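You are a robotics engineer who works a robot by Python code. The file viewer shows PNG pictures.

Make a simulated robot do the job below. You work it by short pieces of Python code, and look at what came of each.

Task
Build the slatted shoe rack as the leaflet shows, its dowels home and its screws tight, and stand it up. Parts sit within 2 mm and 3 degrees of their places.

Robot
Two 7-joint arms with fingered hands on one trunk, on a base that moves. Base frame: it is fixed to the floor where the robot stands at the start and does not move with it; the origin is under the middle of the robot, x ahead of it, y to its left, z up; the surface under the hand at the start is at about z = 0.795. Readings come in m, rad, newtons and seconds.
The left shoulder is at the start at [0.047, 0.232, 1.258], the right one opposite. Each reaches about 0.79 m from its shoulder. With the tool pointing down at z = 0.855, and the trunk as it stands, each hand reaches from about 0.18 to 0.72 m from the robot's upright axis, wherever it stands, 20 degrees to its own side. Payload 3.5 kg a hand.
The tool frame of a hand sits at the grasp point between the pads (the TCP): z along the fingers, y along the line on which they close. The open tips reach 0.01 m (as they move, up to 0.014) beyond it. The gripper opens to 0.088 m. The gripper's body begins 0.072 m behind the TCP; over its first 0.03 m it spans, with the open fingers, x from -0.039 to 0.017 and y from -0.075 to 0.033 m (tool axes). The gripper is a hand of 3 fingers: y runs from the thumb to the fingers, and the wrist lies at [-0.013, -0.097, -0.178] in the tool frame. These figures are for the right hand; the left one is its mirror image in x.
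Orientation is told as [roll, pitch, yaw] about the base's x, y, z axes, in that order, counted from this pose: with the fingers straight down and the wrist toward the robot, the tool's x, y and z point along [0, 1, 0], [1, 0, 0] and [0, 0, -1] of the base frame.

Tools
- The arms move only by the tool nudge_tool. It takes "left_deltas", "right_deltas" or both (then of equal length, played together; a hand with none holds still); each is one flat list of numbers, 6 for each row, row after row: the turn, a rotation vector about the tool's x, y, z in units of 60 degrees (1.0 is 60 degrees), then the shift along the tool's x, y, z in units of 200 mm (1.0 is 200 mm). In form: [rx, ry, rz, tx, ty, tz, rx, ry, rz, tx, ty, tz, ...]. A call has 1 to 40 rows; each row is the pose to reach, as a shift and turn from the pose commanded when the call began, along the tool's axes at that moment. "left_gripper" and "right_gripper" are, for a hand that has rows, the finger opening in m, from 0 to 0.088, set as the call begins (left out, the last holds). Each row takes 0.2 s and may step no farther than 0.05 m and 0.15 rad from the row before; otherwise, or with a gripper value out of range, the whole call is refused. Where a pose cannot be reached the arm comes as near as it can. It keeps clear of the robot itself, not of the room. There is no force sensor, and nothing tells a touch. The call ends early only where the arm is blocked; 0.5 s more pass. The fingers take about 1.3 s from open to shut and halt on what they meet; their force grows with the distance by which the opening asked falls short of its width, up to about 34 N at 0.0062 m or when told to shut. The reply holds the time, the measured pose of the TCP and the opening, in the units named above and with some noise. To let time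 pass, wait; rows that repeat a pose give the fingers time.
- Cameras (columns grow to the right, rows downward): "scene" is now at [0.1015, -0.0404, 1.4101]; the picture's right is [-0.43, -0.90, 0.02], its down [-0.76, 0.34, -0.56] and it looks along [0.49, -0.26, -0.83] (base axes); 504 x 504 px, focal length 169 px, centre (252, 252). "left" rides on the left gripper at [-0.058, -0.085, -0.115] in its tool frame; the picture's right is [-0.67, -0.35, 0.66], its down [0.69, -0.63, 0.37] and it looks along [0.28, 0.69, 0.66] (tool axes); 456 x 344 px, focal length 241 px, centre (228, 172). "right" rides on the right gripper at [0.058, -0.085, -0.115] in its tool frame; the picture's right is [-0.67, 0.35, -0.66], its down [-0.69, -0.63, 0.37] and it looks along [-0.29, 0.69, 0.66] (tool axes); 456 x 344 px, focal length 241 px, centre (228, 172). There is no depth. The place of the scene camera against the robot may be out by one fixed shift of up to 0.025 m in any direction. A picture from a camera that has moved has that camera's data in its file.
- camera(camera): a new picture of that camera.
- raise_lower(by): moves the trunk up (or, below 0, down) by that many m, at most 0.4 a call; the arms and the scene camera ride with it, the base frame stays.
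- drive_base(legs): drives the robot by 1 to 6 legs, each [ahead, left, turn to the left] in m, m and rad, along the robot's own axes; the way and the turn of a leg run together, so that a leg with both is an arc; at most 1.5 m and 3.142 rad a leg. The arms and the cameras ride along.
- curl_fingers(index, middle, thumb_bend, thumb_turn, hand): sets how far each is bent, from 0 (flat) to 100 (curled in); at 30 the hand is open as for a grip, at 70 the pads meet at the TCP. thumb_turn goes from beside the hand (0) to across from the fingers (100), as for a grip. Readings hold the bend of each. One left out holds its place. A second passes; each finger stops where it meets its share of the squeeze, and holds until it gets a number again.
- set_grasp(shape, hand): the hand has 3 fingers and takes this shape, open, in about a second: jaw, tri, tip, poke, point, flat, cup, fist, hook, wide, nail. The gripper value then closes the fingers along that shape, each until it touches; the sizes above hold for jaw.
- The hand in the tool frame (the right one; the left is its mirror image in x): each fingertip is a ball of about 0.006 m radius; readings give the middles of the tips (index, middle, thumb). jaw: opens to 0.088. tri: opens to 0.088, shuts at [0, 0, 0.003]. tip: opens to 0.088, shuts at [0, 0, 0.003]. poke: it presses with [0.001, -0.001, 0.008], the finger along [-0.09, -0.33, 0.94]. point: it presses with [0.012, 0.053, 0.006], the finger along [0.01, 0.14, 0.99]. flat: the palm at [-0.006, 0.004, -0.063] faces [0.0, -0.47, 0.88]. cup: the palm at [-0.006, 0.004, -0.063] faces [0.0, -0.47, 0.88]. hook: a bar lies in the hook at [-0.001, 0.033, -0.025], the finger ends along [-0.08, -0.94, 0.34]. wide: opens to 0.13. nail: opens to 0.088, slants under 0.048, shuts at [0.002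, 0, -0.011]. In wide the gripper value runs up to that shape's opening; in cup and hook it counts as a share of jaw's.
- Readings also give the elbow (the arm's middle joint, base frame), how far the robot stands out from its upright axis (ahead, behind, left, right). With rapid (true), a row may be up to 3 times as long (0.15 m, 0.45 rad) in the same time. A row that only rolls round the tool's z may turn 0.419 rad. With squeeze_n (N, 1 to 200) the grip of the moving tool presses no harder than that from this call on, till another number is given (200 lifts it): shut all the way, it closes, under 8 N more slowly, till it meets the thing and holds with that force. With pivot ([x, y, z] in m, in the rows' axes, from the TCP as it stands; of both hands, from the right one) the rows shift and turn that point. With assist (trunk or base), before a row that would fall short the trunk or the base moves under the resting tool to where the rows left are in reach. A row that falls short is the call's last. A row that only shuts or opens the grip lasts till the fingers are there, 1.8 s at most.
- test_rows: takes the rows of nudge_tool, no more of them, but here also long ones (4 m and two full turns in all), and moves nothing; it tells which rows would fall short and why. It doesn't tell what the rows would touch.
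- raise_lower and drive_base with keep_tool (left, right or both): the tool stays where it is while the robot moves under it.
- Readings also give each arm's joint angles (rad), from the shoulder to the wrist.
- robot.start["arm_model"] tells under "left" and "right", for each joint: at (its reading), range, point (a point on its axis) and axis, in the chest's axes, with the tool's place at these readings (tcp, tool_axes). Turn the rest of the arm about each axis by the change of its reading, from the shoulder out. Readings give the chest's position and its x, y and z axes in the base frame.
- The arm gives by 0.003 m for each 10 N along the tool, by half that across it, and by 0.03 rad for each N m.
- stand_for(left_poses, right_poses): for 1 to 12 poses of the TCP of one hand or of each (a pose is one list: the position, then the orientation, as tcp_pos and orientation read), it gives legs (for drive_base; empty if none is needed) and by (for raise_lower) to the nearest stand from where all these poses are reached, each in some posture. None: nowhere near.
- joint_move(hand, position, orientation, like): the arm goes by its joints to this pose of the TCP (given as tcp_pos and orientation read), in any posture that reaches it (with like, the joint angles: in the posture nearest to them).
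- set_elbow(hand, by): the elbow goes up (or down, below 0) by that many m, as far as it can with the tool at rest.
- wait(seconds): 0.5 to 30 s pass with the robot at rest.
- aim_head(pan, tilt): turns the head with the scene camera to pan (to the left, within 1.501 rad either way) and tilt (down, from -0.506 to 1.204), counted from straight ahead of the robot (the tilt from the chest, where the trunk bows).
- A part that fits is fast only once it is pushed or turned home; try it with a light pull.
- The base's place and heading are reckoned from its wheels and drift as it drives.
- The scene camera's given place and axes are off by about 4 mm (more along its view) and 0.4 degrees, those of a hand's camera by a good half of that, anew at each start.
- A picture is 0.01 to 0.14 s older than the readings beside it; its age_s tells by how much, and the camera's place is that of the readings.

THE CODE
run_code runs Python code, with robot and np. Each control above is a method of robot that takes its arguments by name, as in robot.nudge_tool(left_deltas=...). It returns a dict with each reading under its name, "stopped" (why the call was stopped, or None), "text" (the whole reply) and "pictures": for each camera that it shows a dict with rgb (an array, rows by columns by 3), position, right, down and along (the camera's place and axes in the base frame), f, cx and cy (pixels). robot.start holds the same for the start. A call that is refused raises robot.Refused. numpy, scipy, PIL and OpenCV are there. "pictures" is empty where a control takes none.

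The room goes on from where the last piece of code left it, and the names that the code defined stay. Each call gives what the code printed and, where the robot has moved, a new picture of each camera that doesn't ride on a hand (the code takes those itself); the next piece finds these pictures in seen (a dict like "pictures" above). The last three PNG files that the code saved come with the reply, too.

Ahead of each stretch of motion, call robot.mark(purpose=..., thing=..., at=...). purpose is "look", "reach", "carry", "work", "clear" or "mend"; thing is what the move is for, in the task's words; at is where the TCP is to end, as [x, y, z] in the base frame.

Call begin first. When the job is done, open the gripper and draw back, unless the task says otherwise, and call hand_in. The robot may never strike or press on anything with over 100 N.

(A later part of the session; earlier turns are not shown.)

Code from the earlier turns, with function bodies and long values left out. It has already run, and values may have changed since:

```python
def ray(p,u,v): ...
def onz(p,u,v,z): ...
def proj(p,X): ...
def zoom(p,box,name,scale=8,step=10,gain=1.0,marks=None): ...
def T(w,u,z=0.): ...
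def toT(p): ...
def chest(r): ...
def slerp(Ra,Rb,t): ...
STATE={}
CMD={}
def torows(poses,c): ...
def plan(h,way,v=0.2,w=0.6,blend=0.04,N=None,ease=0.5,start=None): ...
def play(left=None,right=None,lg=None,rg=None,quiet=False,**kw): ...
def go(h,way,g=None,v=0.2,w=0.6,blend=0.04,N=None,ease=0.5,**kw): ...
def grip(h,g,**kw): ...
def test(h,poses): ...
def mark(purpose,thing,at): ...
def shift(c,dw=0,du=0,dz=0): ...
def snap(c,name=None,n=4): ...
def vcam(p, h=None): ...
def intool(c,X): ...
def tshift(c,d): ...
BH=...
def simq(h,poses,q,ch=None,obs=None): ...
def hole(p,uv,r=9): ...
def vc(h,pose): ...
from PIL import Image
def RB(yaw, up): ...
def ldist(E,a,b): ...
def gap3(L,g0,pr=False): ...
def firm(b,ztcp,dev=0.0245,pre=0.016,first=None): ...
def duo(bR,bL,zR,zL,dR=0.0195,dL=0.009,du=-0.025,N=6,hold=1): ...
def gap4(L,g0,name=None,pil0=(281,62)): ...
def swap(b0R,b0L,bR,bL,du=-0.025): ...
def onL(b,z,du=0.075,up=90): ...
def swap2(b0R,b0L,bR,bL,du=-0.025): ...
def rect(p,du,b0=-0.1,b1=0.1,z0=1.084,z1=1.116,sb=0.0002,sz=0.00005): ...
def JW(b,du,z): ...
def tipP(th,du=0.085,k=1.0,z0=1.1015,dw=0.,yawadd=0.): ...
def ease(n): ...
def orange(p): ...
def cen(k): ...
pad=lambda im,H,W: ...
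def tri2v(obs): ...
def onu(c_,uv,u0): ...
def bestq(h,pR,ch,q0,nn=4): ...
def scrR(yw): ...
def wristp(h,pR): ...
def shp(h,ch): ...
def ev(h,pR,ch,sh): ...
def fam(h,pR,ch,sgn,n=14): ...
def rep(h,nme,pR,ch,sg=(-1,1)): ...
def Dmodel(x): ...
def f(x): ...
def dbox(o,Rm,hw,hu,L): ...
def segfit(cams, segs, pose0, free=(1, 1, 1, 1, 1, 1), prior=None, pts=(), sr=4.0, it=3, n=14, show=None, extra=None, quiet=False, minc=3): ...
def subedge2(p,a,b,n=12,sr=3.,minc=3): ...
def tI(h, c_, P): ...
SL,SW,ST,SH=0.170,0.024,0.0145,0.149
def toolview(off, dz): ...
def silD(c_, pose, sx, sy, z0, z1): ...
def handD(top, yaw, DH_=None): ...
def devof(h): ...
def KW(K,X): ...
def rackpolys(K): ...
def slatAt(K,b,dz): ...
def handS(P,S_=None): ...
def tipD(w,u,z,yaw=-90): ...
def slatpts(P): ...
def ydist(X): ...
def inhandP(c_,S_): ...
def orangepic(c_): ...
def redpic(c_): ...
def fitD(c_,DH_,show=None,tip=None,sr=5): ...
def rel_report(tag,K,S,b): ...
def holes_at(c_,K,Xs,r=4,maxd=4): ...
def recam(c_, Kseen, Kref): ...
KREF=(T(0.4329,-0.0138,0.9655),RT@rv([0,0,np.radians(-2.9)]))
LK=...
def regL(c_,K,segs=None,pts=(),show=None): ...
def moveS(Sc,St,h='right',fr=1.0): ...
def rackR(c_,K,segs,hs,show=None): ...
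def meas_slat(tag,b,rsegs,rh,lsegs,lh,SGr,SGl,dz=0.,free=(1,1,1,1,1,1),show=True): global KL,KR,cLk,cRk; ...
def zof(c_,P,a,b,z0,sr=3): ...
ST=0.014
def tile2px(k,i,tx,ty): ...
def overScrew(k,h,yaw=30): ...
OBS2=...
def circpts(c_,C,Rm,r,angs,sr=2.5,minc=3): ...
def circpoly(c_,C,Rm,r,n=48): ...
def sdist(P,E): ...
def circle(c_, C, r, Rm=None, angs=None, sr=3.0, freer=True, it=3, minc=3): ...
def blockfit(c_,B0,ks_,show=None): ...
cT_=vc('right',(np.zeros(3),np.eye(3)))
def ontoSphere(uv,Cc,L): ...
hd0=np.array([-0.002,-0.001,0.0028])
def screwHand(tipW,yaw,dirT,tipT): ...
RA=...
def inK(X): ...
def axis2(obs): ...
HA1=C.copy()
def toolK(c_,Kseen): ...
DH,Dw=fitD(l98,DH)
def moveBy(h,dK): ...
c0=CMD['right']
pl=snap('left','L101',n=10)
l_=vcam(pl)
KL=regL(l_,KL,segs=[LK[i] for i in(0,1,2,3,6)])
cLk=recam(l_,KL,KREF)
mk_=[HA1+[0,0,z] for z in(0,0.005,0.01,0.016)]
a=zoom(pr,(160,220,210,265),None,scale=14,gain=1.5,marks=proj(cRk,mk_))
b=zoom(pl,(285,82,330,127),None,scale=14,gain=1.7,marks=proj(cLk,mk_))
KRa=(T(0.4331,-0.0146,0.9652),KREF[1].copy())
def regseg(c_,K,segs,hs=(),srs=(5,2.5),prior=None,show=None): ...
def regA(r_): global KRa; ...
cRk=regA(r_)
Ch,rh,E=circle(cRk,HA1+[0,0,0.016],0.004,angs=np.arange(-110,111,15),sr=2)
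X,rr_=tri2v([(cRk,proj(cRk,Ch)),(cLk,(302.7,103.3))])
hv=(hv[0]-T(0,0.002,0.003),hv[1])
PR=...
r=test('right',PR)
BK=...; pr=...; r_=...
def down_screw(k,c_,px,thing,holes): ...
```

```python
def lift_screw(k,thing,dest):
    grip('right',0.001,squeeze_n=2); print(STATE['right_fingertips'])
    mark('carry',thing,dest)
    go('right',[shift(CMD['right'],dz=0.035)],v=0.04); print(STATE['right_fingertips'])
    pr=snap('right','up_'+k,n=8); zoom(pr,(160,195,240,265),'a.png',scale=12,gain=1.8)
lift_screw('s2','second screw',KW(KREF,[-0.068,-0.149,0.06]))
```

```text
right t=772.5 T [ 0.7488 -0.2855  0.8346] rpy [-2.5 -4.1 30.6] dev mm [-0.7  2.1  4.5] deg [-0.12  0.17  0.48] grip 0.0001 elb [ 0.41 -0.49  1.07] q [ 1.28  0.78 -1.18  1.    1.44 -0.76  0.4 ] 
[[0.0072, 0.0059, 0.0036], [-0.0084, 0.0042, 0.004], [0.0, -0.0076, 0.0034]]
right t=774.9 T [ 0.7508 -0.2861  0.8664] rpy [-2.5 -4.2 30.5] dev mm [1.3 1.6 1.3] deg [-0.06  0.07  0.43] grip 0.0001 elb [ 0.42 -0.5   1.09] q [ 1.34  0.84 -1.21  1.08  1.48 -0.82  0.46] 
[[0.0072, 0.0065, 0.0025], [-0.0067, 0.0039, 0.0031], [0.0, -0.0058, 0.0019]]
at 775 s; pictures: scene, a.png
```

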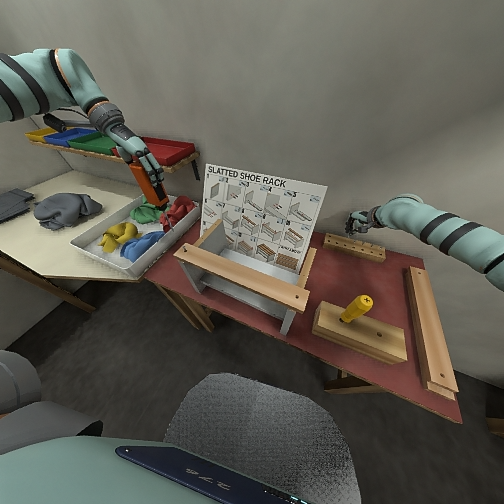

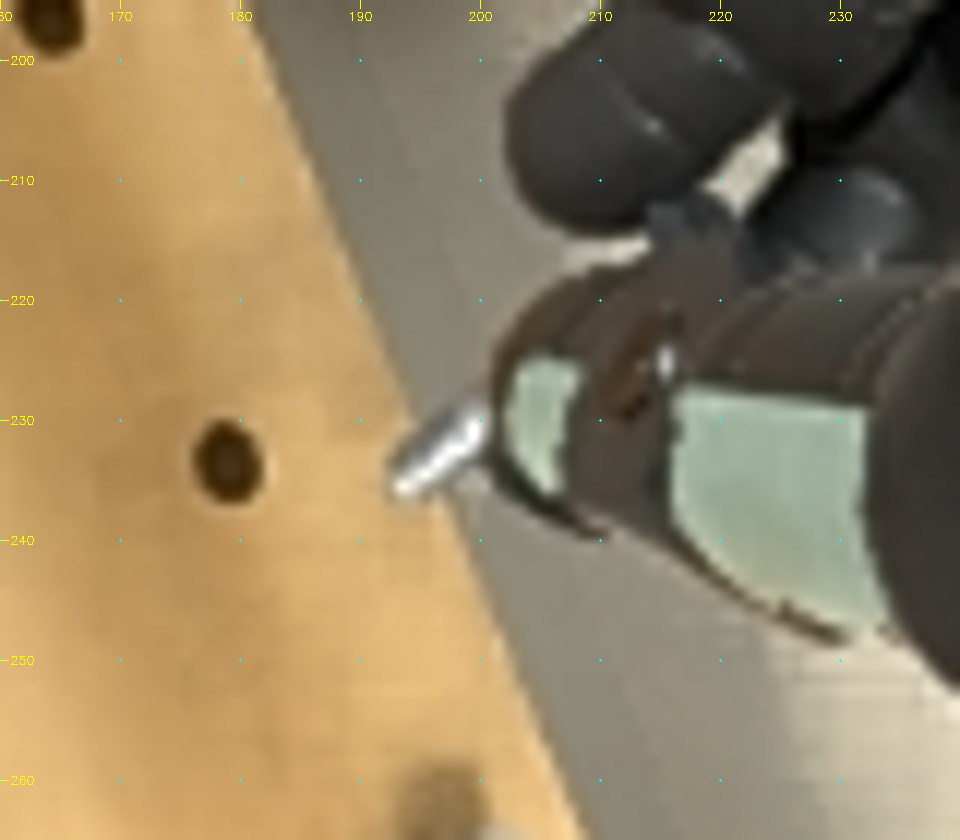

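```python
def screw_mono(tippx,headpx=None,hd=None,zh=0.002):
    if hd is None: o,d=ray(cT_,*headpx); hd=o+d*(zh-o[2])/d[2]
    X,disc=ontoSphere(tippx,hd,0.030); tp=X[0]; print('head',hd.round(4),'tip',tp.round(4),'dir',((tp-hd)/0.03).round(3)); return hd,tp,(tp-hd)/np.linalg.norm(tp-hd)
screw_mono((184,241.6),hd=hd0)
hd_,tipT,dirT=screw_mono((192.3,236.0),(218,217.3))
HB1=KW(KREF,[-0.068+0.0003,-0.149-0.0004,ST])
for yw_ in(95,105,115):
    hv=screwHand(HB1+[0,0,0.014]-T(0,0.002,0.001),yw_,dirT,tipT)
    PR=plan('right',[(T(0.665,-0.28,0.94),scrR(35)),(T(0.53,-0.235,1.045),slerp(scrR(35),hv[1],0.5)),(hv[0]+T(0.03,-0.01,0.022),slerp(scrR(35),hv[1],0.97)),hv],v=0.2,blend=0.04)
    print(yw_,len(PR),simq('right',PR+[shift(hv,dz=-0.028)],np.array(STATE['right_joint angles']),obs=OBS2))
    r=test('right',PR+[shift(hv,dz=-0.028)])
```

```text
head [-0.002  -0.001   0.0028] tip [-0.0005 -0.0103  0.0313] dir [ 0.05  -0.309  0.95 ]
head [-0.0008  0.003   0.002 ] tip [-0.0039 -0.0029  0.0312] dir [-0.104 -0.197  0.975]
95 15 (array([ 1.33920707,  1.16363691, -1.04784721,  2.32748281,  1.97246994,
       -0.89330344,  0.16565874]), {'e': 0.0, 'm': 0.186, 'yellow': 0.062, 'A': 0.261, 'B': 0.015, 'leaf': 0.074, 'body': 0.134}, array([ 0.38, -0.58,  1.14]))
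every row is in reach
right fingertips at the last pose, as now bent (base frame): [[0.288, -0.251, 0.996], [0.301, -0.256, 0.994], [0.292, -0.265, 0.993]]
105 16 (array([ 1.31988969,  1.10725096, -1.01343494,  2.23337205,  2.19696024,
       -1.01148528, -0.085604  ]), {'e': 0.0, 'm': 0.28, 'yellow': 0.061, 'A': 0.261, 'B': 0.015, 'leaf': 0.073, 'body': 0.155}, array([ 0.39, -0.57,  1.13]))
every row is in reach
right fingertips at the last pose, as now bent (base frame): [[0.287, -0.252, 0.996], [0.301, -0.255, 0.994], [0.294, -0.265, 0.993]]
115 18 (array([ 1.31726193,  1.04088741, -0.99309381,  2.13829534,  2.37511026,
       -1.16201103, -0.26175546]), {'e': 0.0, 'm': 0.352, 'yellow': 0.063, 'A': 0.261, 'B': 0.014, 'leaf': 0.073, 'body': 0.177}, array([ 0.4 , -0.55,  1.12]))
every row is in reach
right fingertips at the last pose, as now bent (base frame): [[0.286, -0.254, 0.996], [0.301, -0.254, 0.994], [0.295, -0.265, 0.993]]
at 775 s; pictures: scene
```

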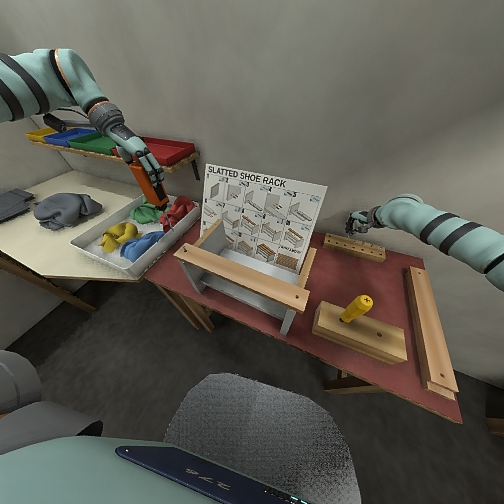

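```python
dirT=np.array([-0.07,-0.18,0.98]); dirT/=np.linalg.norm(dirT)
hv=screwHand(HB1+[0,0,0.014]-T(0,0.002,0.001),100,dirT,tipT)
PR=plan('right',[(T(0.665,-0.28,0.94),scrR(35)),(T(0.53,-0.235,1.045),slerp(scrR(35),hv[1],0.5)),(hv[0]+T(0.03,-0.01,0.022),slerp(scrR(35),hv[1],0.97)),hv],v=0.2,blend=0.04)
mark('carry','second screw',hv[0]); play(right=PR); print(STATE['right_fingertips'])
pr=snap('right','R103',n=10); pl=snap('left','L103',n=12); r_=vcam(pr); l_=vcam(pl)
Image.fromarray(np.clip(pr['rgb']*1.2,0,255).astype(np.uint8)).resize((1368,1032),Image.BICUBIC).save('r.png')
zoom(pl,(205,5,265,65),'l.png',scale=14,gain=1.5)
```

```text
right t=778.4 T [ 0.3548 -0.1626  1.0249] rpy [  4.1 -10.3  99.9] dev mm [-1.7  2.1  0.9] deg [-0.12 -0.04  0.28] grip 0.0001 elb [ 0.39 -0.57  1.15] q [ 1.4   1.13 -0.99  2.3   2.11 -1.01  0.13] 
[[0.0065, 0.0058, 0.0035], [-0.0072, 0.0024, 0.0027], [-0.0003, -0.005, 0.0019]]
at 778 s; pictures: scene, r.png, l.png
```

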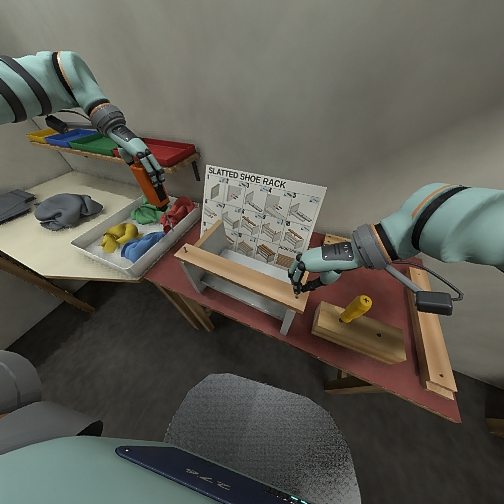

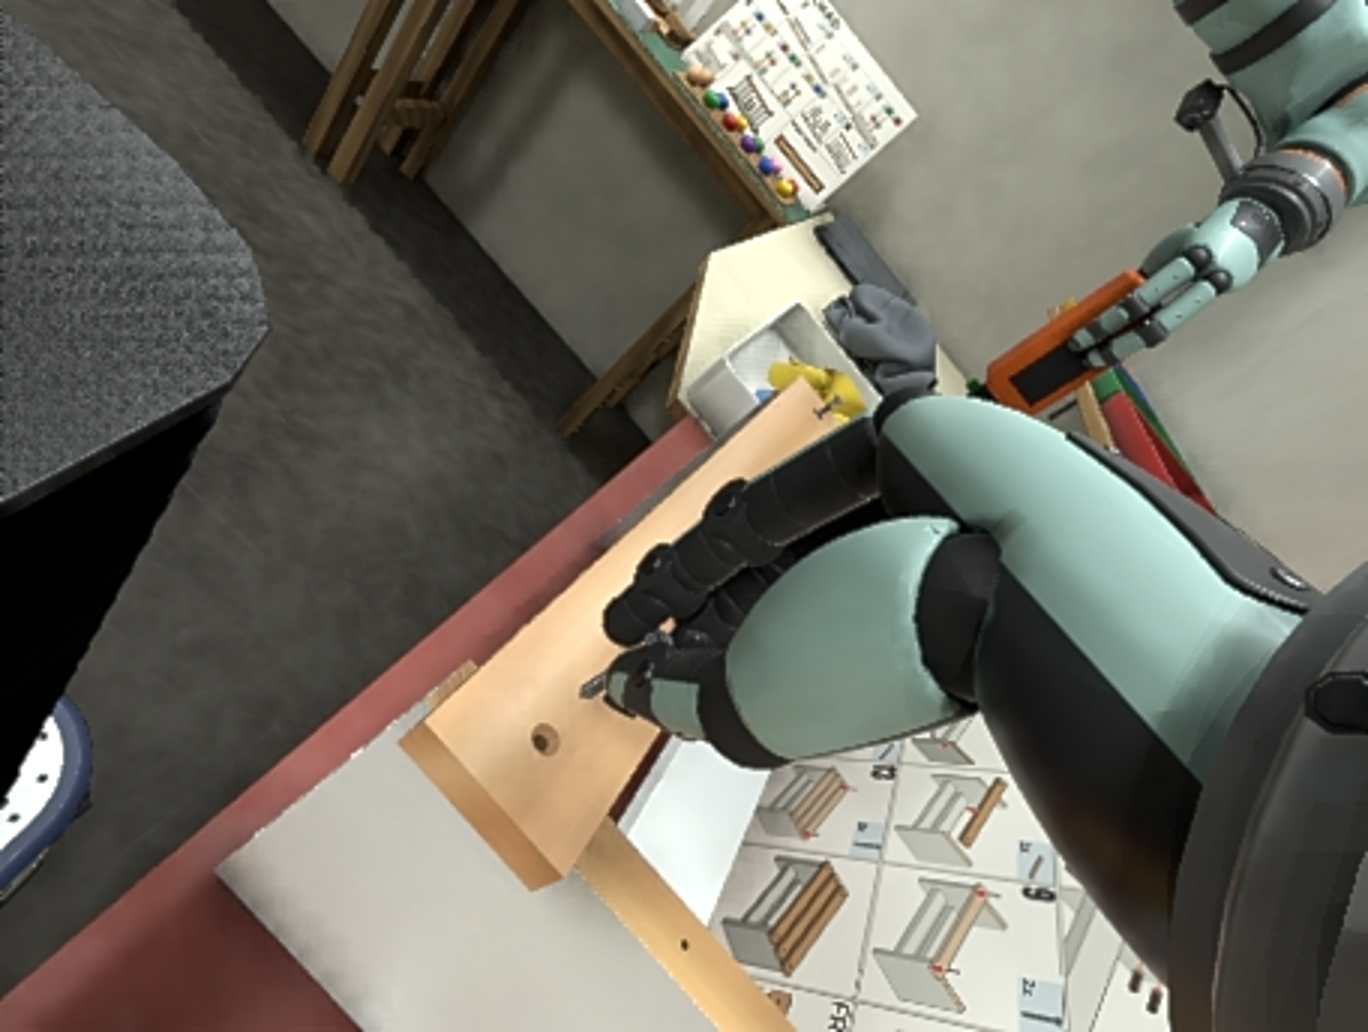

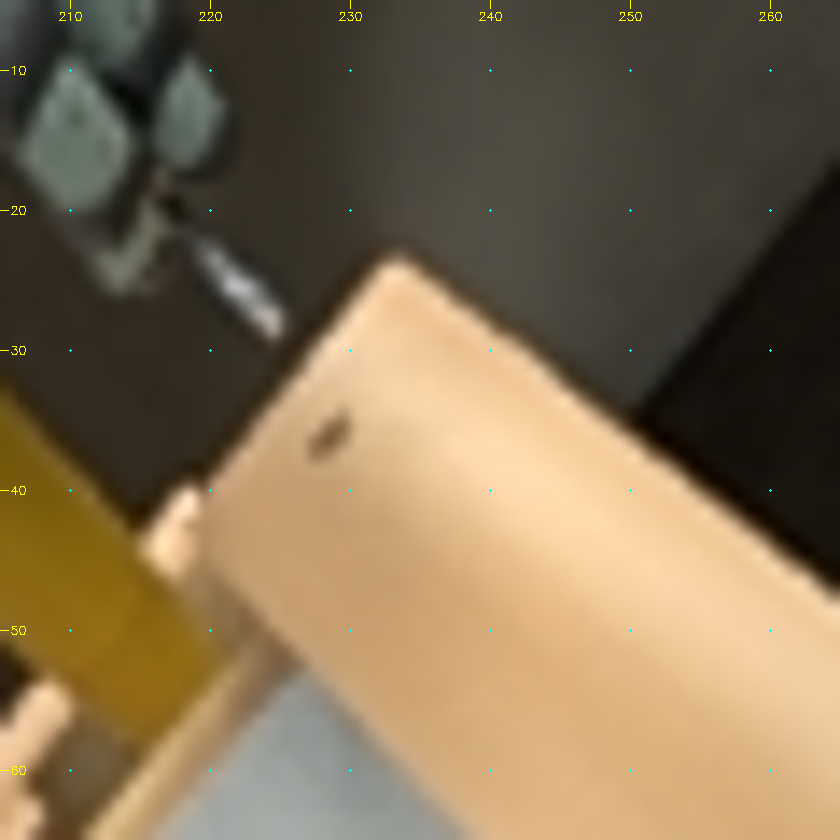

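```python
RBs=[([-0.03,-0.158,0],[0.02,-0.158,0],10),([-0.035,-0.14,0],[0.02,-0.14,0],10),([-0.095,-0.158,-0.02],[-0.095,-0.158,-0.16],10),([-0.09,-0.158,-0.17],[-0.02,-0.158,-0.17],8),([-0.095,-0.156,0],[-0.095,-0.142,0],4),([0.075,-0.11,-0.1123],[0.075,-0.06,-0.1123],5)]
ptsB=[(0,[0,-0.149,0],hole(r_,(228.3,315),3),0.15)]
KRb=segfit([r_],[[]],KREF,pts=ptsB+[(0,[-0.095,-0.158,-0.17],(71.7,291),0.5),(0,[-0.095,-0.14,0],(157,220),0.7)],prior=[.005]*3+[.004,.004,.006],it=1)
KRb=segfit([r_],[RBs],KRb,pts=ptsB,prior=[.003]*3+[.004,.004,.006],sr=2.5,show={0:((50,190,280,344),'a.png',6)})
cRk=recam(r_,KRb,KREF); KL=regL(l_,KL,segs=[LK[i] for i in(0,1,2,3,4,5,6,7)]); cLk=recam(l_,KL,KREF)
SB=[([0.165,-SW,0],[-0.05,-SW,0]),([0.165,SW,0],[0.125,SW,0],8),([SL,-0.021,0],[SL,0.021,0],8),([SL,-0.021,-ST],[SL,0.021,-ST],8)]
S_=segfit([cRk],[SB],slatAt(KREF,-0.068,0),free=(1,1,0,0,0,1),sr=3); rel_report('right B',KREF,S_,-0.068)
C,r,E=circle(cRk,KW(S_,[SH,0,0]),0.004,sr=2); print('hole in rack',(inK(C)*1e3).round(2),round(r*1e3,2),len(E)); HB1=C.copy()
zoom(r_,(170,205,230,260),'b.png',scale=16,gain=1.5,marks=np.vstack([E,proj(cRk,[C])]))
print(proj(cLk,HB1),hole(l_,(228.5,36.3),3))
```

```text
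fit T [ 0.4332 -0.0144  0.9637] d mm [ 0.3 -0.6 -1.8] deg [-0.22 -0.1   0.19] sd [0.82 0.58 1.18 0.22 0.2  0.29] |  | pts [[0.0, 0.0], [0.1, -0.4], [-0.2, 0.0]]
fit T [ 0.4325 -0.0153  0.9653] d mm [-0.7 -0.9  1.6] deg [ 0.16  0.08 -0.03] sd [0.46 0.25 0.49 0.08 0.1  0.17] | 0:9 0.10/0.22 0:10 0.10/0.51 0:10 0.10/0.28 0:8 -0.00/0.07 0:4 0.15/0.22 0:1 1.11/0.00 | pts [[-0.1, 0.2]]
fit T [ 0.4354 -0.0143  0.966 ] d mm [ 0.9 -0.9 -0.1] deg [0.04 0.01 0.05] sd [0.18 0.25 0.3  0.05 0.09 0.05] | 0:8 -0.05/0.11 0:8 0.10/0.12 0:10 0.01/0.41 0:8 0.06/0.05 0:6 0.14/0.05 0:8 -0.00/0.11 0:8 -0.00/0.11 0:6 -0.10/0.07 | pts []
fit T [ 0.3652 -0.011   0.9795] d mm [ 0.2 -0.7  0. ] deg [0.   0.   0.14] sd [0.16 0.06 0.07] | 0:14 -0.10/0.15 0:8 0.10/0.13 0:8 0.10/0.06 0:8 -0.10/0.04 | pts []
right B A hole off (w,u,z) mm [-0.15 -0.65  0.  ] B [ 0.59 -0.65  0.  ] roll deg 0.00
hole in rack [ -67.37 -149.58   14.  ] 4.11 24
[228.37971559  36.29857853] [228.52363389  36.44569989]
at 778 s; pictures: a.png, b.png
```

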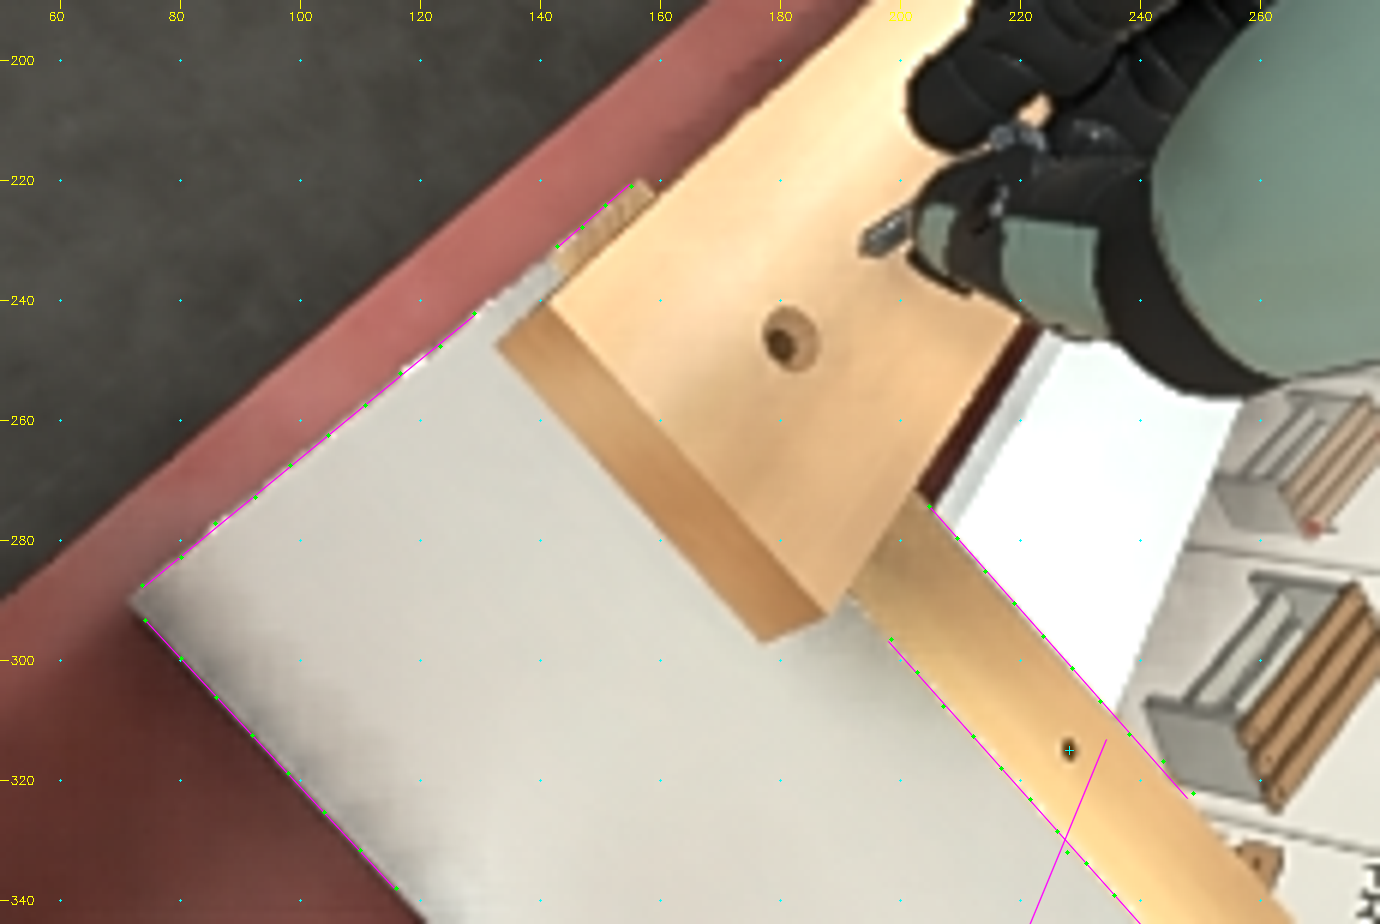

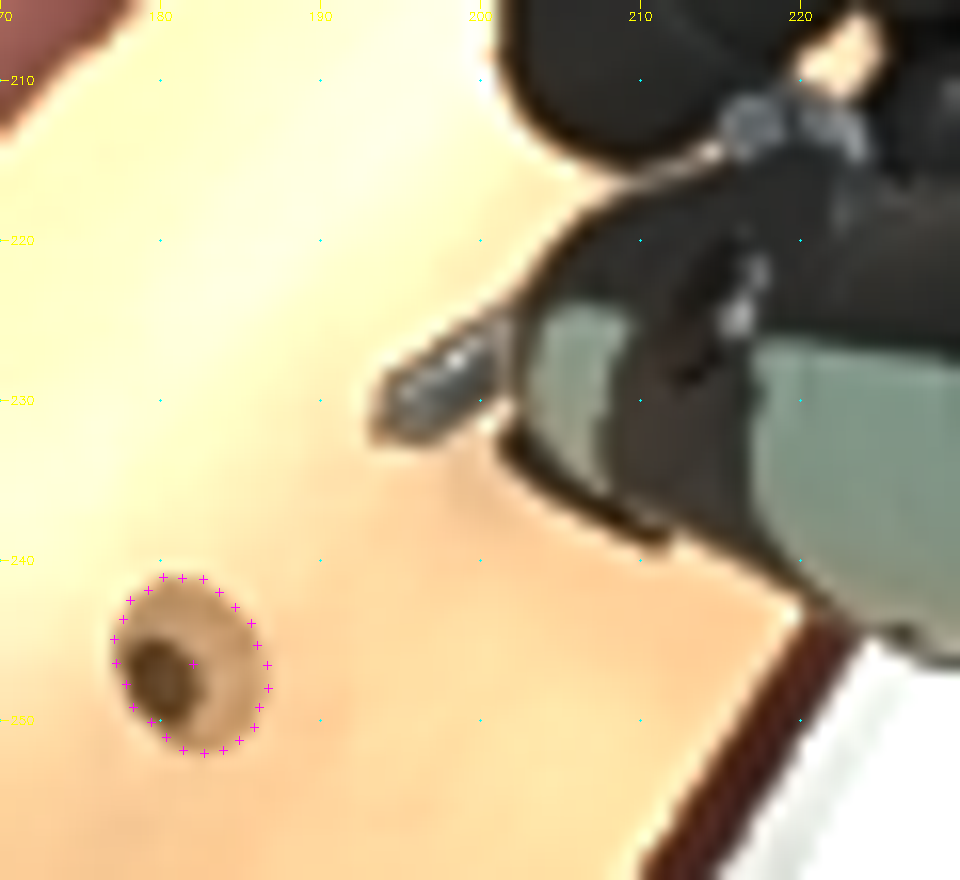

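```python
tipW,rr_=tri2v([(cRk,(193,232.5)),(cLk,(225.3,29.3))]); print('tip-hole',((KREF[1].T@(tipW-HB1))*1e3).round(1),rr_)
tK=toolK(r_,KRb); tipT=tK[1].T@(tipW-tK[0]); print('tip in tool',tipT.round(4))
X,disc=ontoSphere((219.5,215.8),tipT,0.03); print([x.round(4) for x in X]); hdT=X[1]; print('head-tip in K',(KREF[1].T@tK[1]@(hdT-tipT)*1e3).round(1))
hd_,tp_,dr_=screw_mono((193,232.5),(219.5,215.8)); print('mono tip-hole',(KREF[1].T@(tK[0]+tK[1]@tp_-HB1)*1e3).round(1),'head-tip',(KREF[1].T@tK[1]@(hd_-tp_)*1e3).round(1))
```

```text
tip-hole [-4.   3.  15.6] [[-0.4, -0.4], [-0.2, 0.1]]
tip in tool [-0.0022 -0.001   0.0302]
[array([-0.0157,  0.0258,  0.0299]), array([-0.0006,  0.0036,  0.0006])]
head-tip in K [ 0.6 -0.6 30. ]
head [-0.0013  0.0047  0.002 ] tip [-0.0032 -0.0003  0.0315] dir [-0.062 -0.166  0.984]
mono tip-hole [-3.4  4.1 14.3] head-tip [ 0.3 -0.3 30. ]
at 778 s; pictures: none, as the robot has not moved
```

```python
go('right',[moveBy('right',[0.0039,-0.0033,-0.0128])],N=4)
RBs=RBs[:5]
def look_tip(tag,H,segs,hs,which,zs=(0,0.0024),boxR=(170,210,220,255),half=20):
    global KRa,KRb,KL,cRk,cLk,r_,l_
    pr=snap('right','R'+tag,n=10); pl=snap('left','L'+tag,n=10); r_=vcam(pr); l_=vcam(pl)
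    K=regseg(r_,KRa if which=='A' else KRb,segs,hs)
    if which=='A': KRa=K
    else: KRb=K
    cRk=recam(r_,K,KREF); KL=regL(l_,KL,segs=LKcur); cLk=recam(l_,KL,KREF)
    mk_=[H+[0,0,z] for z in zs]; uL=proj(cLk,H).astype(int)
    a=zoom(pr,boxR,None,scale=14,gain=1.3,marks=proj(cRk,mk_)); b=zoom(pl,(uL[0]-27,uL[1]-30,uL[0]+18,uL[1]+15),None,scale=14,gain=1.6,marks=proj(cLk,mk_))
    Image.fromarray(np.hstack([a,b])).save('a.png'); print(STATE['right_fingertips'])
LKcur=LK
look_tip('104',HB1,RBs,[[0,-0.149,0]],'B')
```

```text
right t=779.6 T [ 0.3594 -0.1653  1.0124] rpy [  4.1 -10.1  99.8] dev mm [-0.8  2.8  1.2] deg [-0.24 -0.    0.17] grip 0.0001 elb [ 0.38 -0.57  1.14] q [ 1.36  1.13 -0.99  2.29  2.09 -1.    0.09] 
fit T [ 0.4333 -0.0152  0.965 ] d mm [-0.1  0.4 -0.7] deg [-0.06 -0.    0.03] sd [0.37 0.25 0.45 0.07 0.08 0.14] | 0:10 0.05/0.14 0:10 0.00/0.14 0:10 -0.01/0.03 0:8 -0.00/0.03 0:4 0.06/0.08 | pts [[-0.1, 0.2]]
fit T [ 0.4354 -0.0144  0.9658] d mm [ 0.1 -0.1 -0.2] deg [0.02 0.02 0.01] sd [0.17 0.23 0.28 0.05 0.09 0.05] | 0:8 -0.05/0.08 0:8 0.10/0.14 0:10 0.01/0.40 0:8 0.01/0.04 0:6 0.09/0.05 0:8 -0.00/0.14 0:8 0.00/0.10 0:6 -0.07/0.09 | pts []
[[0.0065, 0.0058, 0.0035], [-0.0072, 0.0024, 0.0027], [-0.0003, -0.005, 0.0019]]
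at 780 s; pictures: scene, a.png
```

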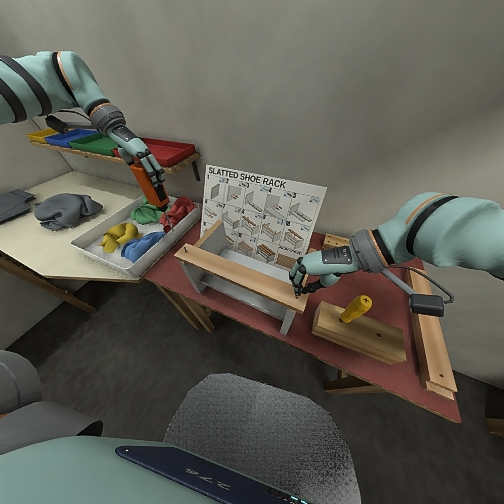

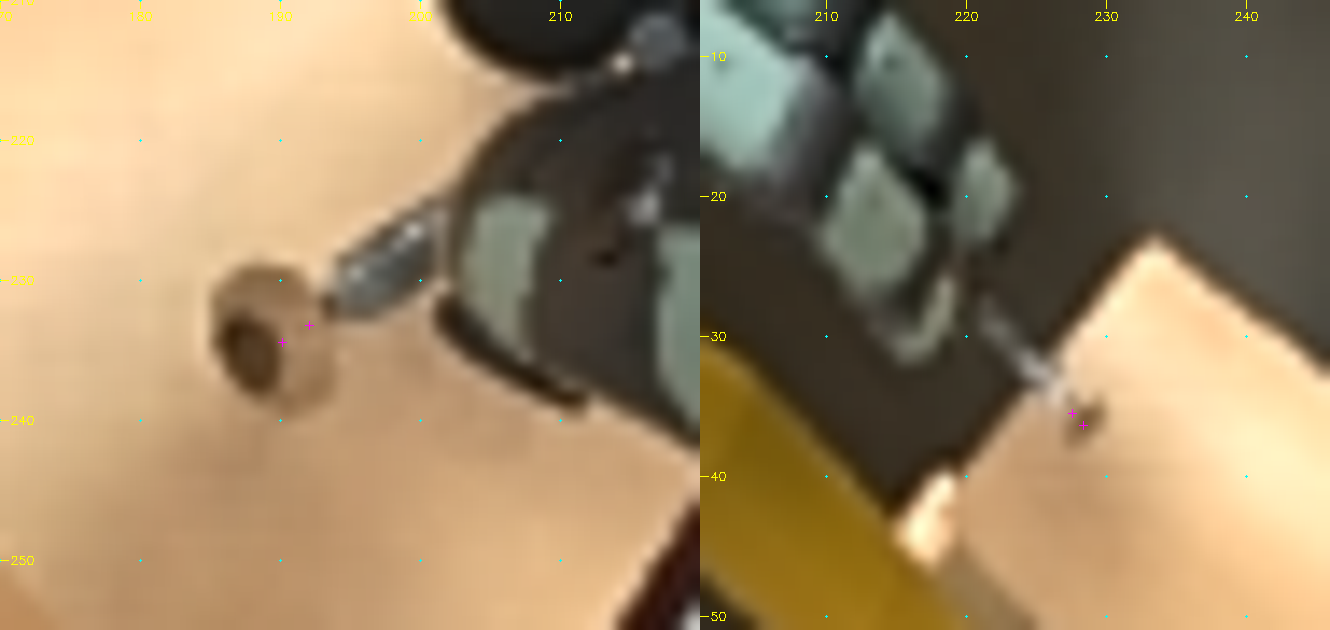

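```python
a_=moveBy('right',[0,-0.0002,-0.007]); b_=moveBy('right',[-0.0004,0.0003,-0.0145])
mark('work','second screw, set in the slat',b_[0])
play(right=plan('right',[a_,b_],v=0.014,ease=0.2,blend=0.001))
look_tip('105',HB1,RBs,[[0,-0.149,0]],'B',zs=(0,0.005,0.01,0.019),boxR=(180,205,230,250))
```

```text
right t=781.1 T [ 0.3586 -0.1649  0.9969] rpy [  4.1 -10.2  99.8] dev mm [-1.3  2.9  0.2] deg [-0.18 -0.05  0.16] grip 0.0001 elb [ 0.38 -0.57  1.13] q [ 1.33  1.12 -1.01  2.3   2.04 -0.98  0.09] 
fit T [ 0.4329 -0.0144  0.9638] d mm [-0.1  0.2 -0.3] deg [-0.02  0.02  0.06] sd [0.38 0.29 0.49 0.08 0.08 0.15] | 0:10 0.15/0.37 0:10 0.09/0.35 0:10 0.01/0.06 0:8 -0.01/0.04 0:4 0.04/0.08 | pts [[-0.1, 0.2]]
fit T [ 0.4354 -0.0145  0.9658] d mm [-0.  -0.1 -0. ] deg [-0.   -0.01  0.01] sd [0.17 0.22 0.27 0.05 0.09 0.05] | 0:8 -0.05/0.10 0:8 0.05/0.08 0:10 0.01/0.41 0:8 -0.00/0.05 0:6 0.10/0.00 0:8 0.00/0.17 0:8 -0.00/0.12 0:6 -0.00/0.04 | pts []
[[0.0065, 0.0058, 0.0035], [-0.0072, 0.0024, 0.0027], [-0.0003, -0.005, 0.0019]]
at 781 s; pictures: scene, a.png
```

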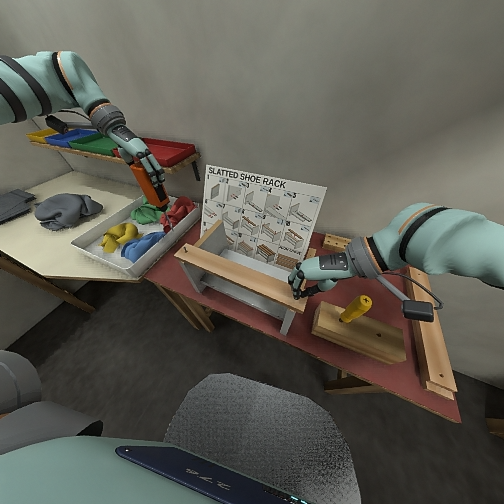

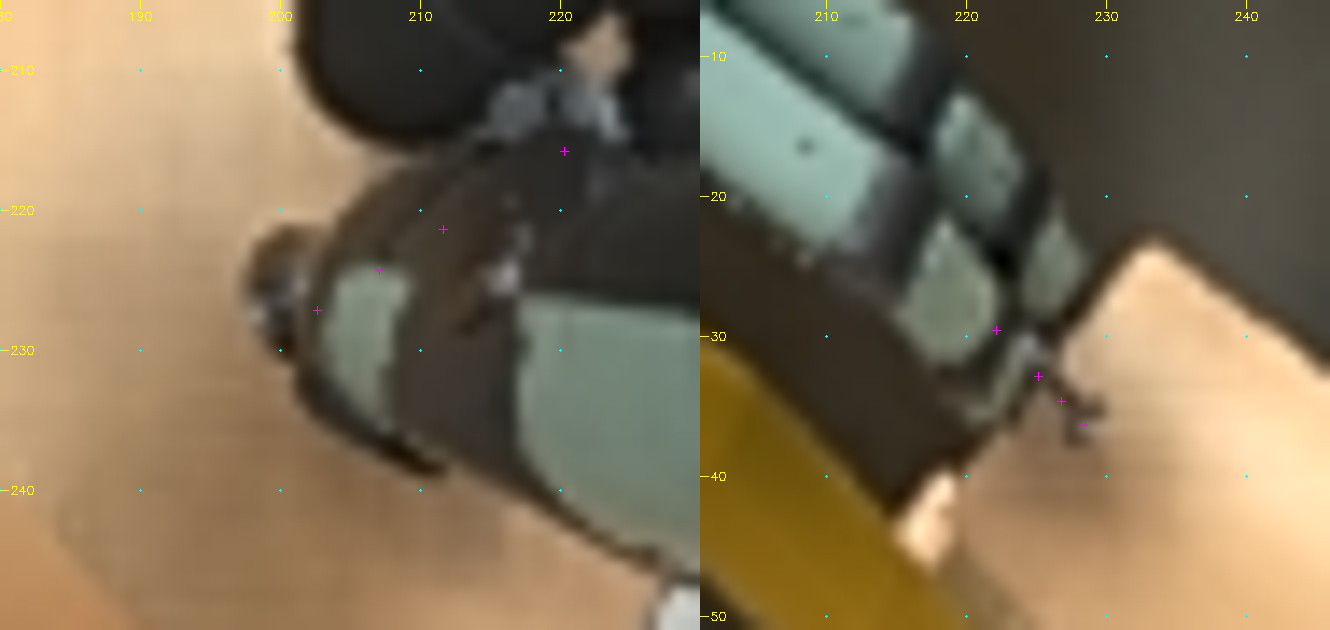

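```python
ch=chest(STATE); qR=np.array(STATE['right_joint angles'])
for w_,u_,z_,yw_,up_ in [(0.42,-0.235,1.04,100,20),(0.43,-0.24,1.04,110,20),(0.44,-0.23,1.035,115,25),(0.45,-0.23,1.035,110,30),(0.45,-0.235,1.04,120,15),(0.46,-0.235,1.04,110,10)]:
    P_=(T(w_,u_,z_),RB(yw_,up_)); c_=vc('right',P_); uv=proj(c_,[HB1,HB1+[0,0,0.016],HB1+[0,0,0.10],HA1+[0,0,0.016]])
    q,wst,el=simq('right',plan('right',[shift(CMD['right'],dz=0.04),P_],v=0.1),qR,obs=OBS2)
    print((w_,u_,z_,yw_,up_),'cam',toT(c_['position']).round(3),'d %.3f'%np.linalg.norm(c_['position']-HB1),uv.round(0).tolist(),q.round(2),wst)
```

```text
(0.42, -0.235, 1.04, 100, 20) cam [ 0.382 -0.364  1.121] d 0.249 [[152.0, 163.0], [163.0, 154.0], [227.0, 94.0], [234.0, 121.0]] [ 1.07  1.36 -0.72  2.15  2.5  -1.03 -0.46] {'e': 0.0, 'm': 0.224, 'yellow': 0.051, 'A': 0.264, 'B': 0.019, 'leaf': 0.217, 'body': 0.147}
(0.43, -0.24, 1.04, 110, 20) cam [ 0.415 -0.374  1.121] d 0.263 [[164.0, 162.0], [173.0, 153.0], [235.0, 98.0], [251.0, 141.0]] [ 1.1   1.27 -0.73  2.01  2.68 -1.26 -0.59] {'e': 0.0, 'm': 0.186, 'yellow': 0.052, 'A': 0.264, 'B': 0.019, 'leaf': 0.211, 'body': 0.147}
(0.44, -0.23, 1.035, 115, 25) cam [ 0.439 -0.37   1.105] d 0.258 [[156.0, 164.0], [166.0, 154.0], [228.0, 97.0], [247.0, 157.0]] [ 1.08  1.18 -0.72  1.89  2.77 -1.35 -0.69] {'e': 0.0, 'm': 0.091, 'yellow': 0.059, 'A': 0.264, 'B': 0.019, 'leaf': 0.197, 'body': 0.147}
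(0.45, -0.23, 1.035, 110, 30) cam [ 0.439 -0.375  1.094] d 0.257 [[135.0, 159.0], [146.0, 148.0], [208.0, 88.0], [224.0, 152.0]] [ 0.99  1.18 -0.66  1.89  2.76 -1.26 -0.73] {'e': 0.0, 'm': 0.099, 'yellow': 0.059, 'A': 0.264, 'B': 0.019, 'leaf': 0.189, 'body': 0.147}
(0.45, -0.235, 1.04, 120, 15) cam [ 0.454 -0.363  1.131] d 0.271 [[173.0, 150.0], [182.0, 141.0], [242.0, 88.0], [276.0, 149.0]] [ 1.25  1.16 -0.83  1.83  2.77 -1.51 -0.6 ] {'e': 0.0, 'm': 0.096, 'yellow': 0.062, 'A': 0.264, 'B': 0.019, 'leaf': 0.193, 'body': 0.147}
(0.46, -0.235, 1.04, 110, 10) cam [ 0.439 -0.354  1.14 ] d 0.265 [[159.0, 125.0], [167.0, 116.0], [226.0, 56.0], [267.0, 109.0]] [ 1.29  1.21 -0.86  1.9   2.6  -1.39 -0.46] {'e': 0.0, 'm': 0.224, 'yellow': 0.062, 'A': 0.264, 'B': 0.019, 'leaf': 0.185, 'body': 0.147}
at 781 s; pictures: none, as the robot has not moved
```

```python
DLn=0.2235
DH,Dw=fitD(l_,DH)
watchB=(T(0.43,-0.252,1.045),RB(100,15))
c0=CMD['right']
PR=[c0]*3+plan('right',[shift(c0,dz=0.038),watchB],v=0.12,blend=0.012)
def tipAt(X,yaw=-90): return handD(X+np.array([0,0,DLn]),yaw)
dLw=T(0.0005,0.0015,-0.001)
hvL=tipAt(HB1+[0,0,0.016+0.016]-dLw)
PL=plan('left',[tipD(0.455,0.255,1.02),tipD(0.44,0.10,1.035),tipD(0.375,-0.12,1.035),hvL],v=0.2,blend=0.04)
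PL=[CMD['left']]*1+PL; print(len(PL),len(PR))
n=max(len(PL),len(PR)); PL+=PL[-1:]*(n-len(PL)); PR+=PR[-1:]*(n-len(PR))
r=robot.test_rows(left_deltas=torows(PL,CMD['left']),right_deltas=torows(PR,CMD['right'])); print(r['text'])
```

```text
fit T [0.4613 0.2721 1.1511] d mm [ 0. -0. -0.] deg [-0.01 -0.01 -0.01] sd [0.33 0.52 0.77 0.18 0.2  0.25] | 0:3 0.01/0.08 0:6 -0.01/0.16 0:10 0.00/0.08 1:10 0.06/0.62 | pts []
top in tool [ 0.0013 -0.0046 -0.0447] axis in tool [-0.018  0.025  1.   ] twist 0.4 axis T [ 0.004 -0.001  1.   ] tip T [0.4604 0.2725 0.9276] px [341.4 251.2]
17 12
every row is in reach
left fingertips at the last pose, as now bent (base frame): [[0.279, -0.28, 1.187], [0.294, -0.285, 1.188], [0.301, -0.235, 1.19]]
right fingertips at the last pose, as now bent (base frame): [[0.332, -0.356, 1.044], [0.345, -0.361, 1.044], [0.337, -0.368, 1.043]]
at 781 s; pictures: scene
```

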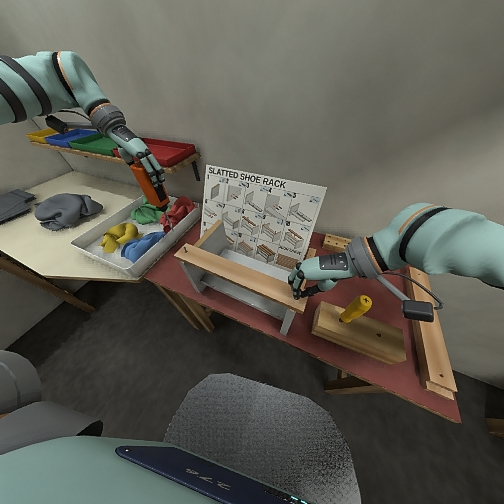

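```python
mark('carry','power driver, to the second screw',hvL[0])
play(left=PL,right=PR,rg=0.016,squeeze_n=14); print(STATE['left_fingertips'])
pr=snap('right','R106',n=10); pl=snap('left','L106',n=12); r_=vcam(pr); l_=vcam(pl)
Image.fromarray(np.clip(pr['rgb']*1.2,0,255).astype(np.uint8)).resize((1368,1032),Image.BICUBIC).save('r.png')
Image.fromarray(np.clip(pl['rgb']*1.2,0,255).astype(np.uint8)).resize((1368,1032),Image.BICUBIC).save('l.png')
```

```text
left t=786.7 T [ 0.3573 -0.1644  1.1919] rpy [  1.    1.4 -90.2] dev mm [0.3 0.3 0.7] deg [-0.06  0.02  0.25] grip 0.0342 elb [0.22 0.18 1.38] q [ 2.47  0.97 -1.62  1.87 -0.81  1.09  2.31] 
right t=786.7 T [ 0.4287 -0.249   1.0459] rpy [  0.2 -14.8 100.1] dev mm [-1.3  3.   0.9] deg [-0.24  0.13  0.12] grip 0.0154 elb [ 0.33 -0.64  1.15] q [ 1.17  1.38 -0.77  2.13  2.52 -1.13 -0.39] 
[[-0.0071, 0.0219, 0.003], [0.0076, 0.0241, 0.0026], [0.0008, -0.0269, 0.0026]]
at 787 s; pictures: scene, r.png, l.png
```

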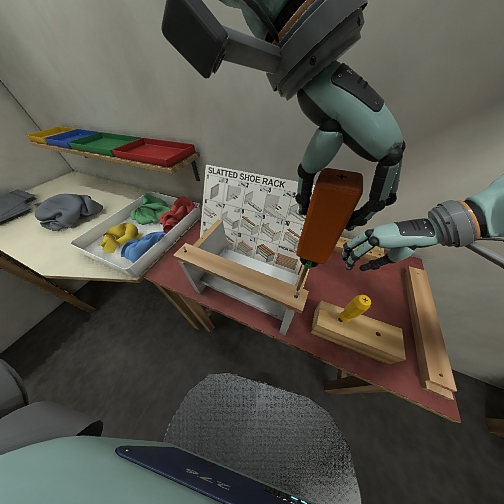

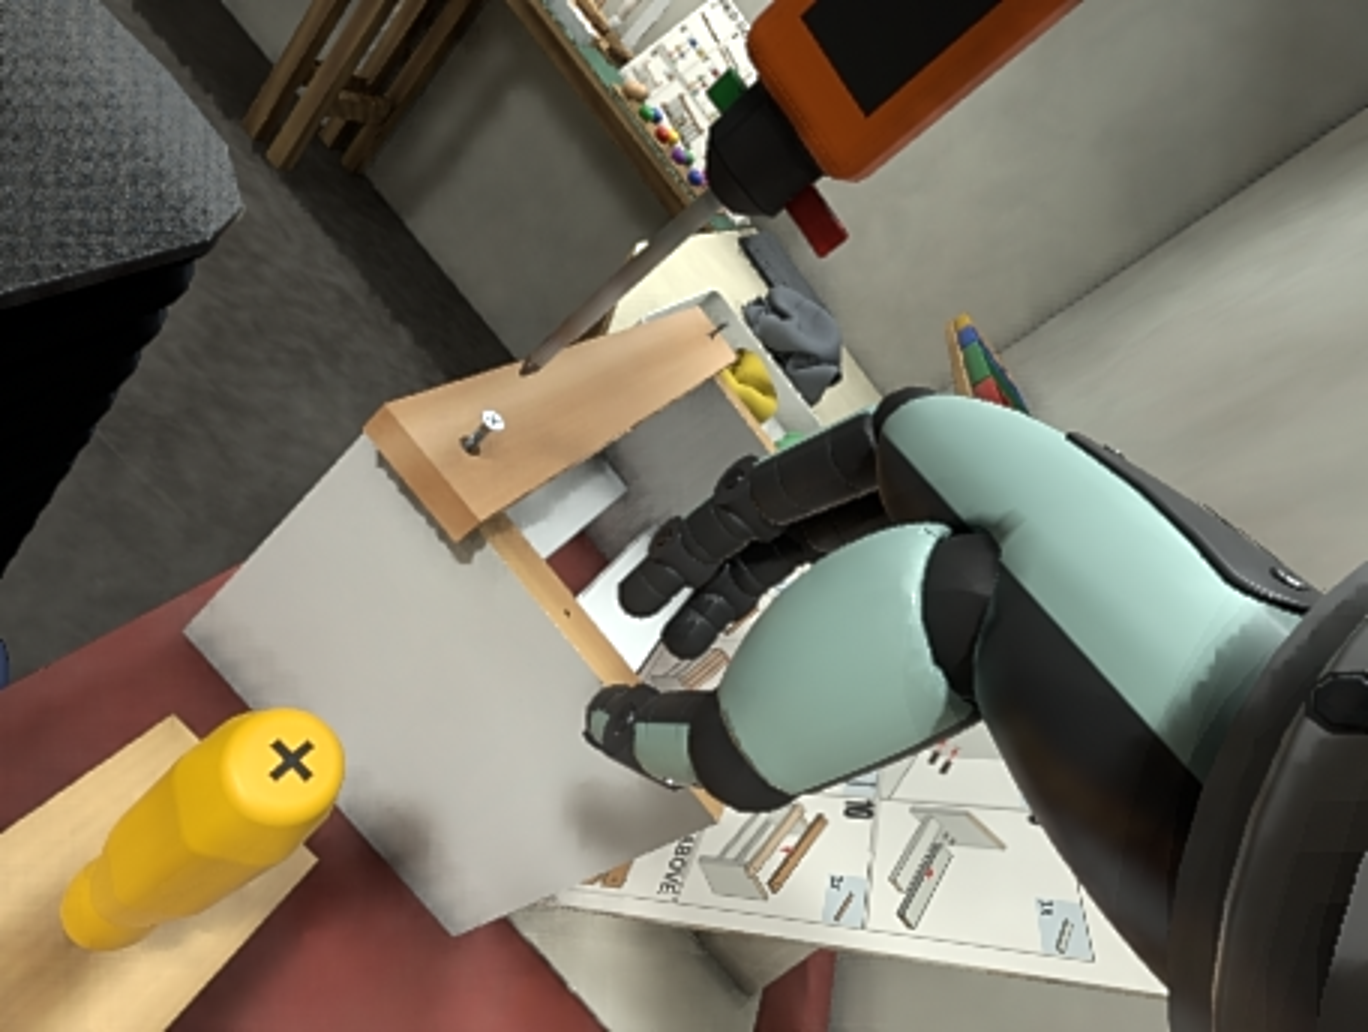

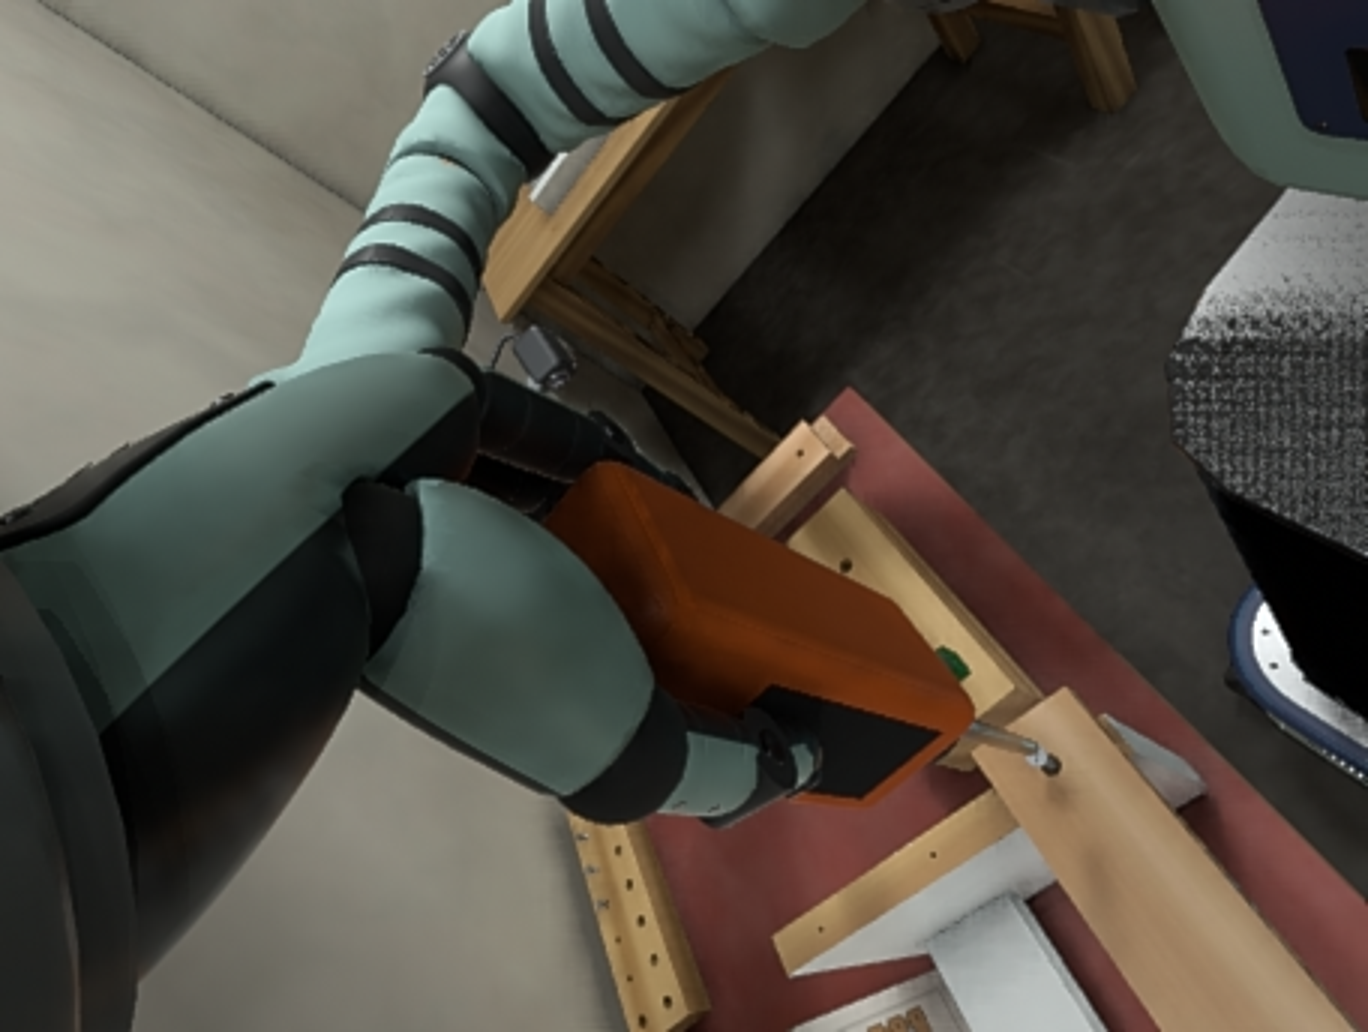

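```python
RW_=[([-0.035,-0.158,0],[0.03,-0.158,0],10),([-0.035,-0.14,0],[0.03,-0.14,0],10),([-0.095,-0.158,-0.02],[-0.095,-0.158,-0.16],10),([-0.09,-0.158,-0.17],[-0.05,-0.158,-0.17],6),([0.02,-0.158,-0.17],[0.09,-0.158,-0.17],6),([0.095,-0.158,-0.01],[0.095,-0.158,-0.16],10),([-0.03,0.14,0],[0.02,0.14,0],5)]
KRw=regseg(r_,KREF,RW_,[[0,-0.149,0]],show={0:((50,90,260,320),'a.png',4)})
LB_=[([-0.035,-0.158,0],[0.09,-0.158,0],12),([-0.035,-0.14,0],[0.09,-0.14,0],12),([0.095,-0.156,0],[0.095,-0.142,0],4),([0.095,-0.14,-0.01],[0.095,-0.14,-0.10],6),([0.017,-0.13,-0.1123],[0.017,-0.09,-0.1123],5),([0.075,-0.13,-0.1123],[0.075,-0.09,-0.1123],5),([-0.095,-0.14,-0.03],[-0.095,-0.14,-0.16],6)]
KLb=regseg(l_,KREF,LB_,[[0,-0.149,0],[0.068,-0.149,0]],show={0:((250,220,410,344),'b.png',6)})
cRk=recam(r_,KRw,KREF); cLk=recam(l_,KLb,KREF)
a=zoom(r_,(145,105,195,160),None,scale=14,gain=1.2,marks=proj(cRk,[HB1,HB1+[0,0,0.016]])); b=zoom(l_,(318,225,363,280),None,scale=14,gain=1.6,marks=proj(cLk,[HB1,HB1+[0,0,0.016]]))
Image.fromarray(np.hstack([a,b])).save('c.png')
```

```text
fit T [ 0.432  -0.0145  0.9648] d mm [-0.1  0.  -0. ] deg [-0.   -0.    0.03] sd [0.22 0.17 0.22 0.05 0.09 0.11] | 0:10 -0.11/0.39 0:10 0.10/0.20 0:10 0.01/0.05 0:6 0.03/0.07 0:6 -0.09/0.09 0:10 -0.04/0.45 0:5 0.00/0.05 | pts []
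fit T [ 0.4243 -0.0118  0.9771] d mm [-0.8  0.1  0.2] deg [-0.11 -0.32  0.08] sd [0.58 0.2  0.87 0.19 0.33 0.12] | 0:12 -0.20/0.09 0:12 0.20/0.45 0:4 0.15/0.08 0:6 -0.10/0.11 0:5 -1.19/0.04 0:3 0.61/0.05 0:6 0.51/0.73 | pts []
at 787 s; pictures: a.png, b.png, c.png
```

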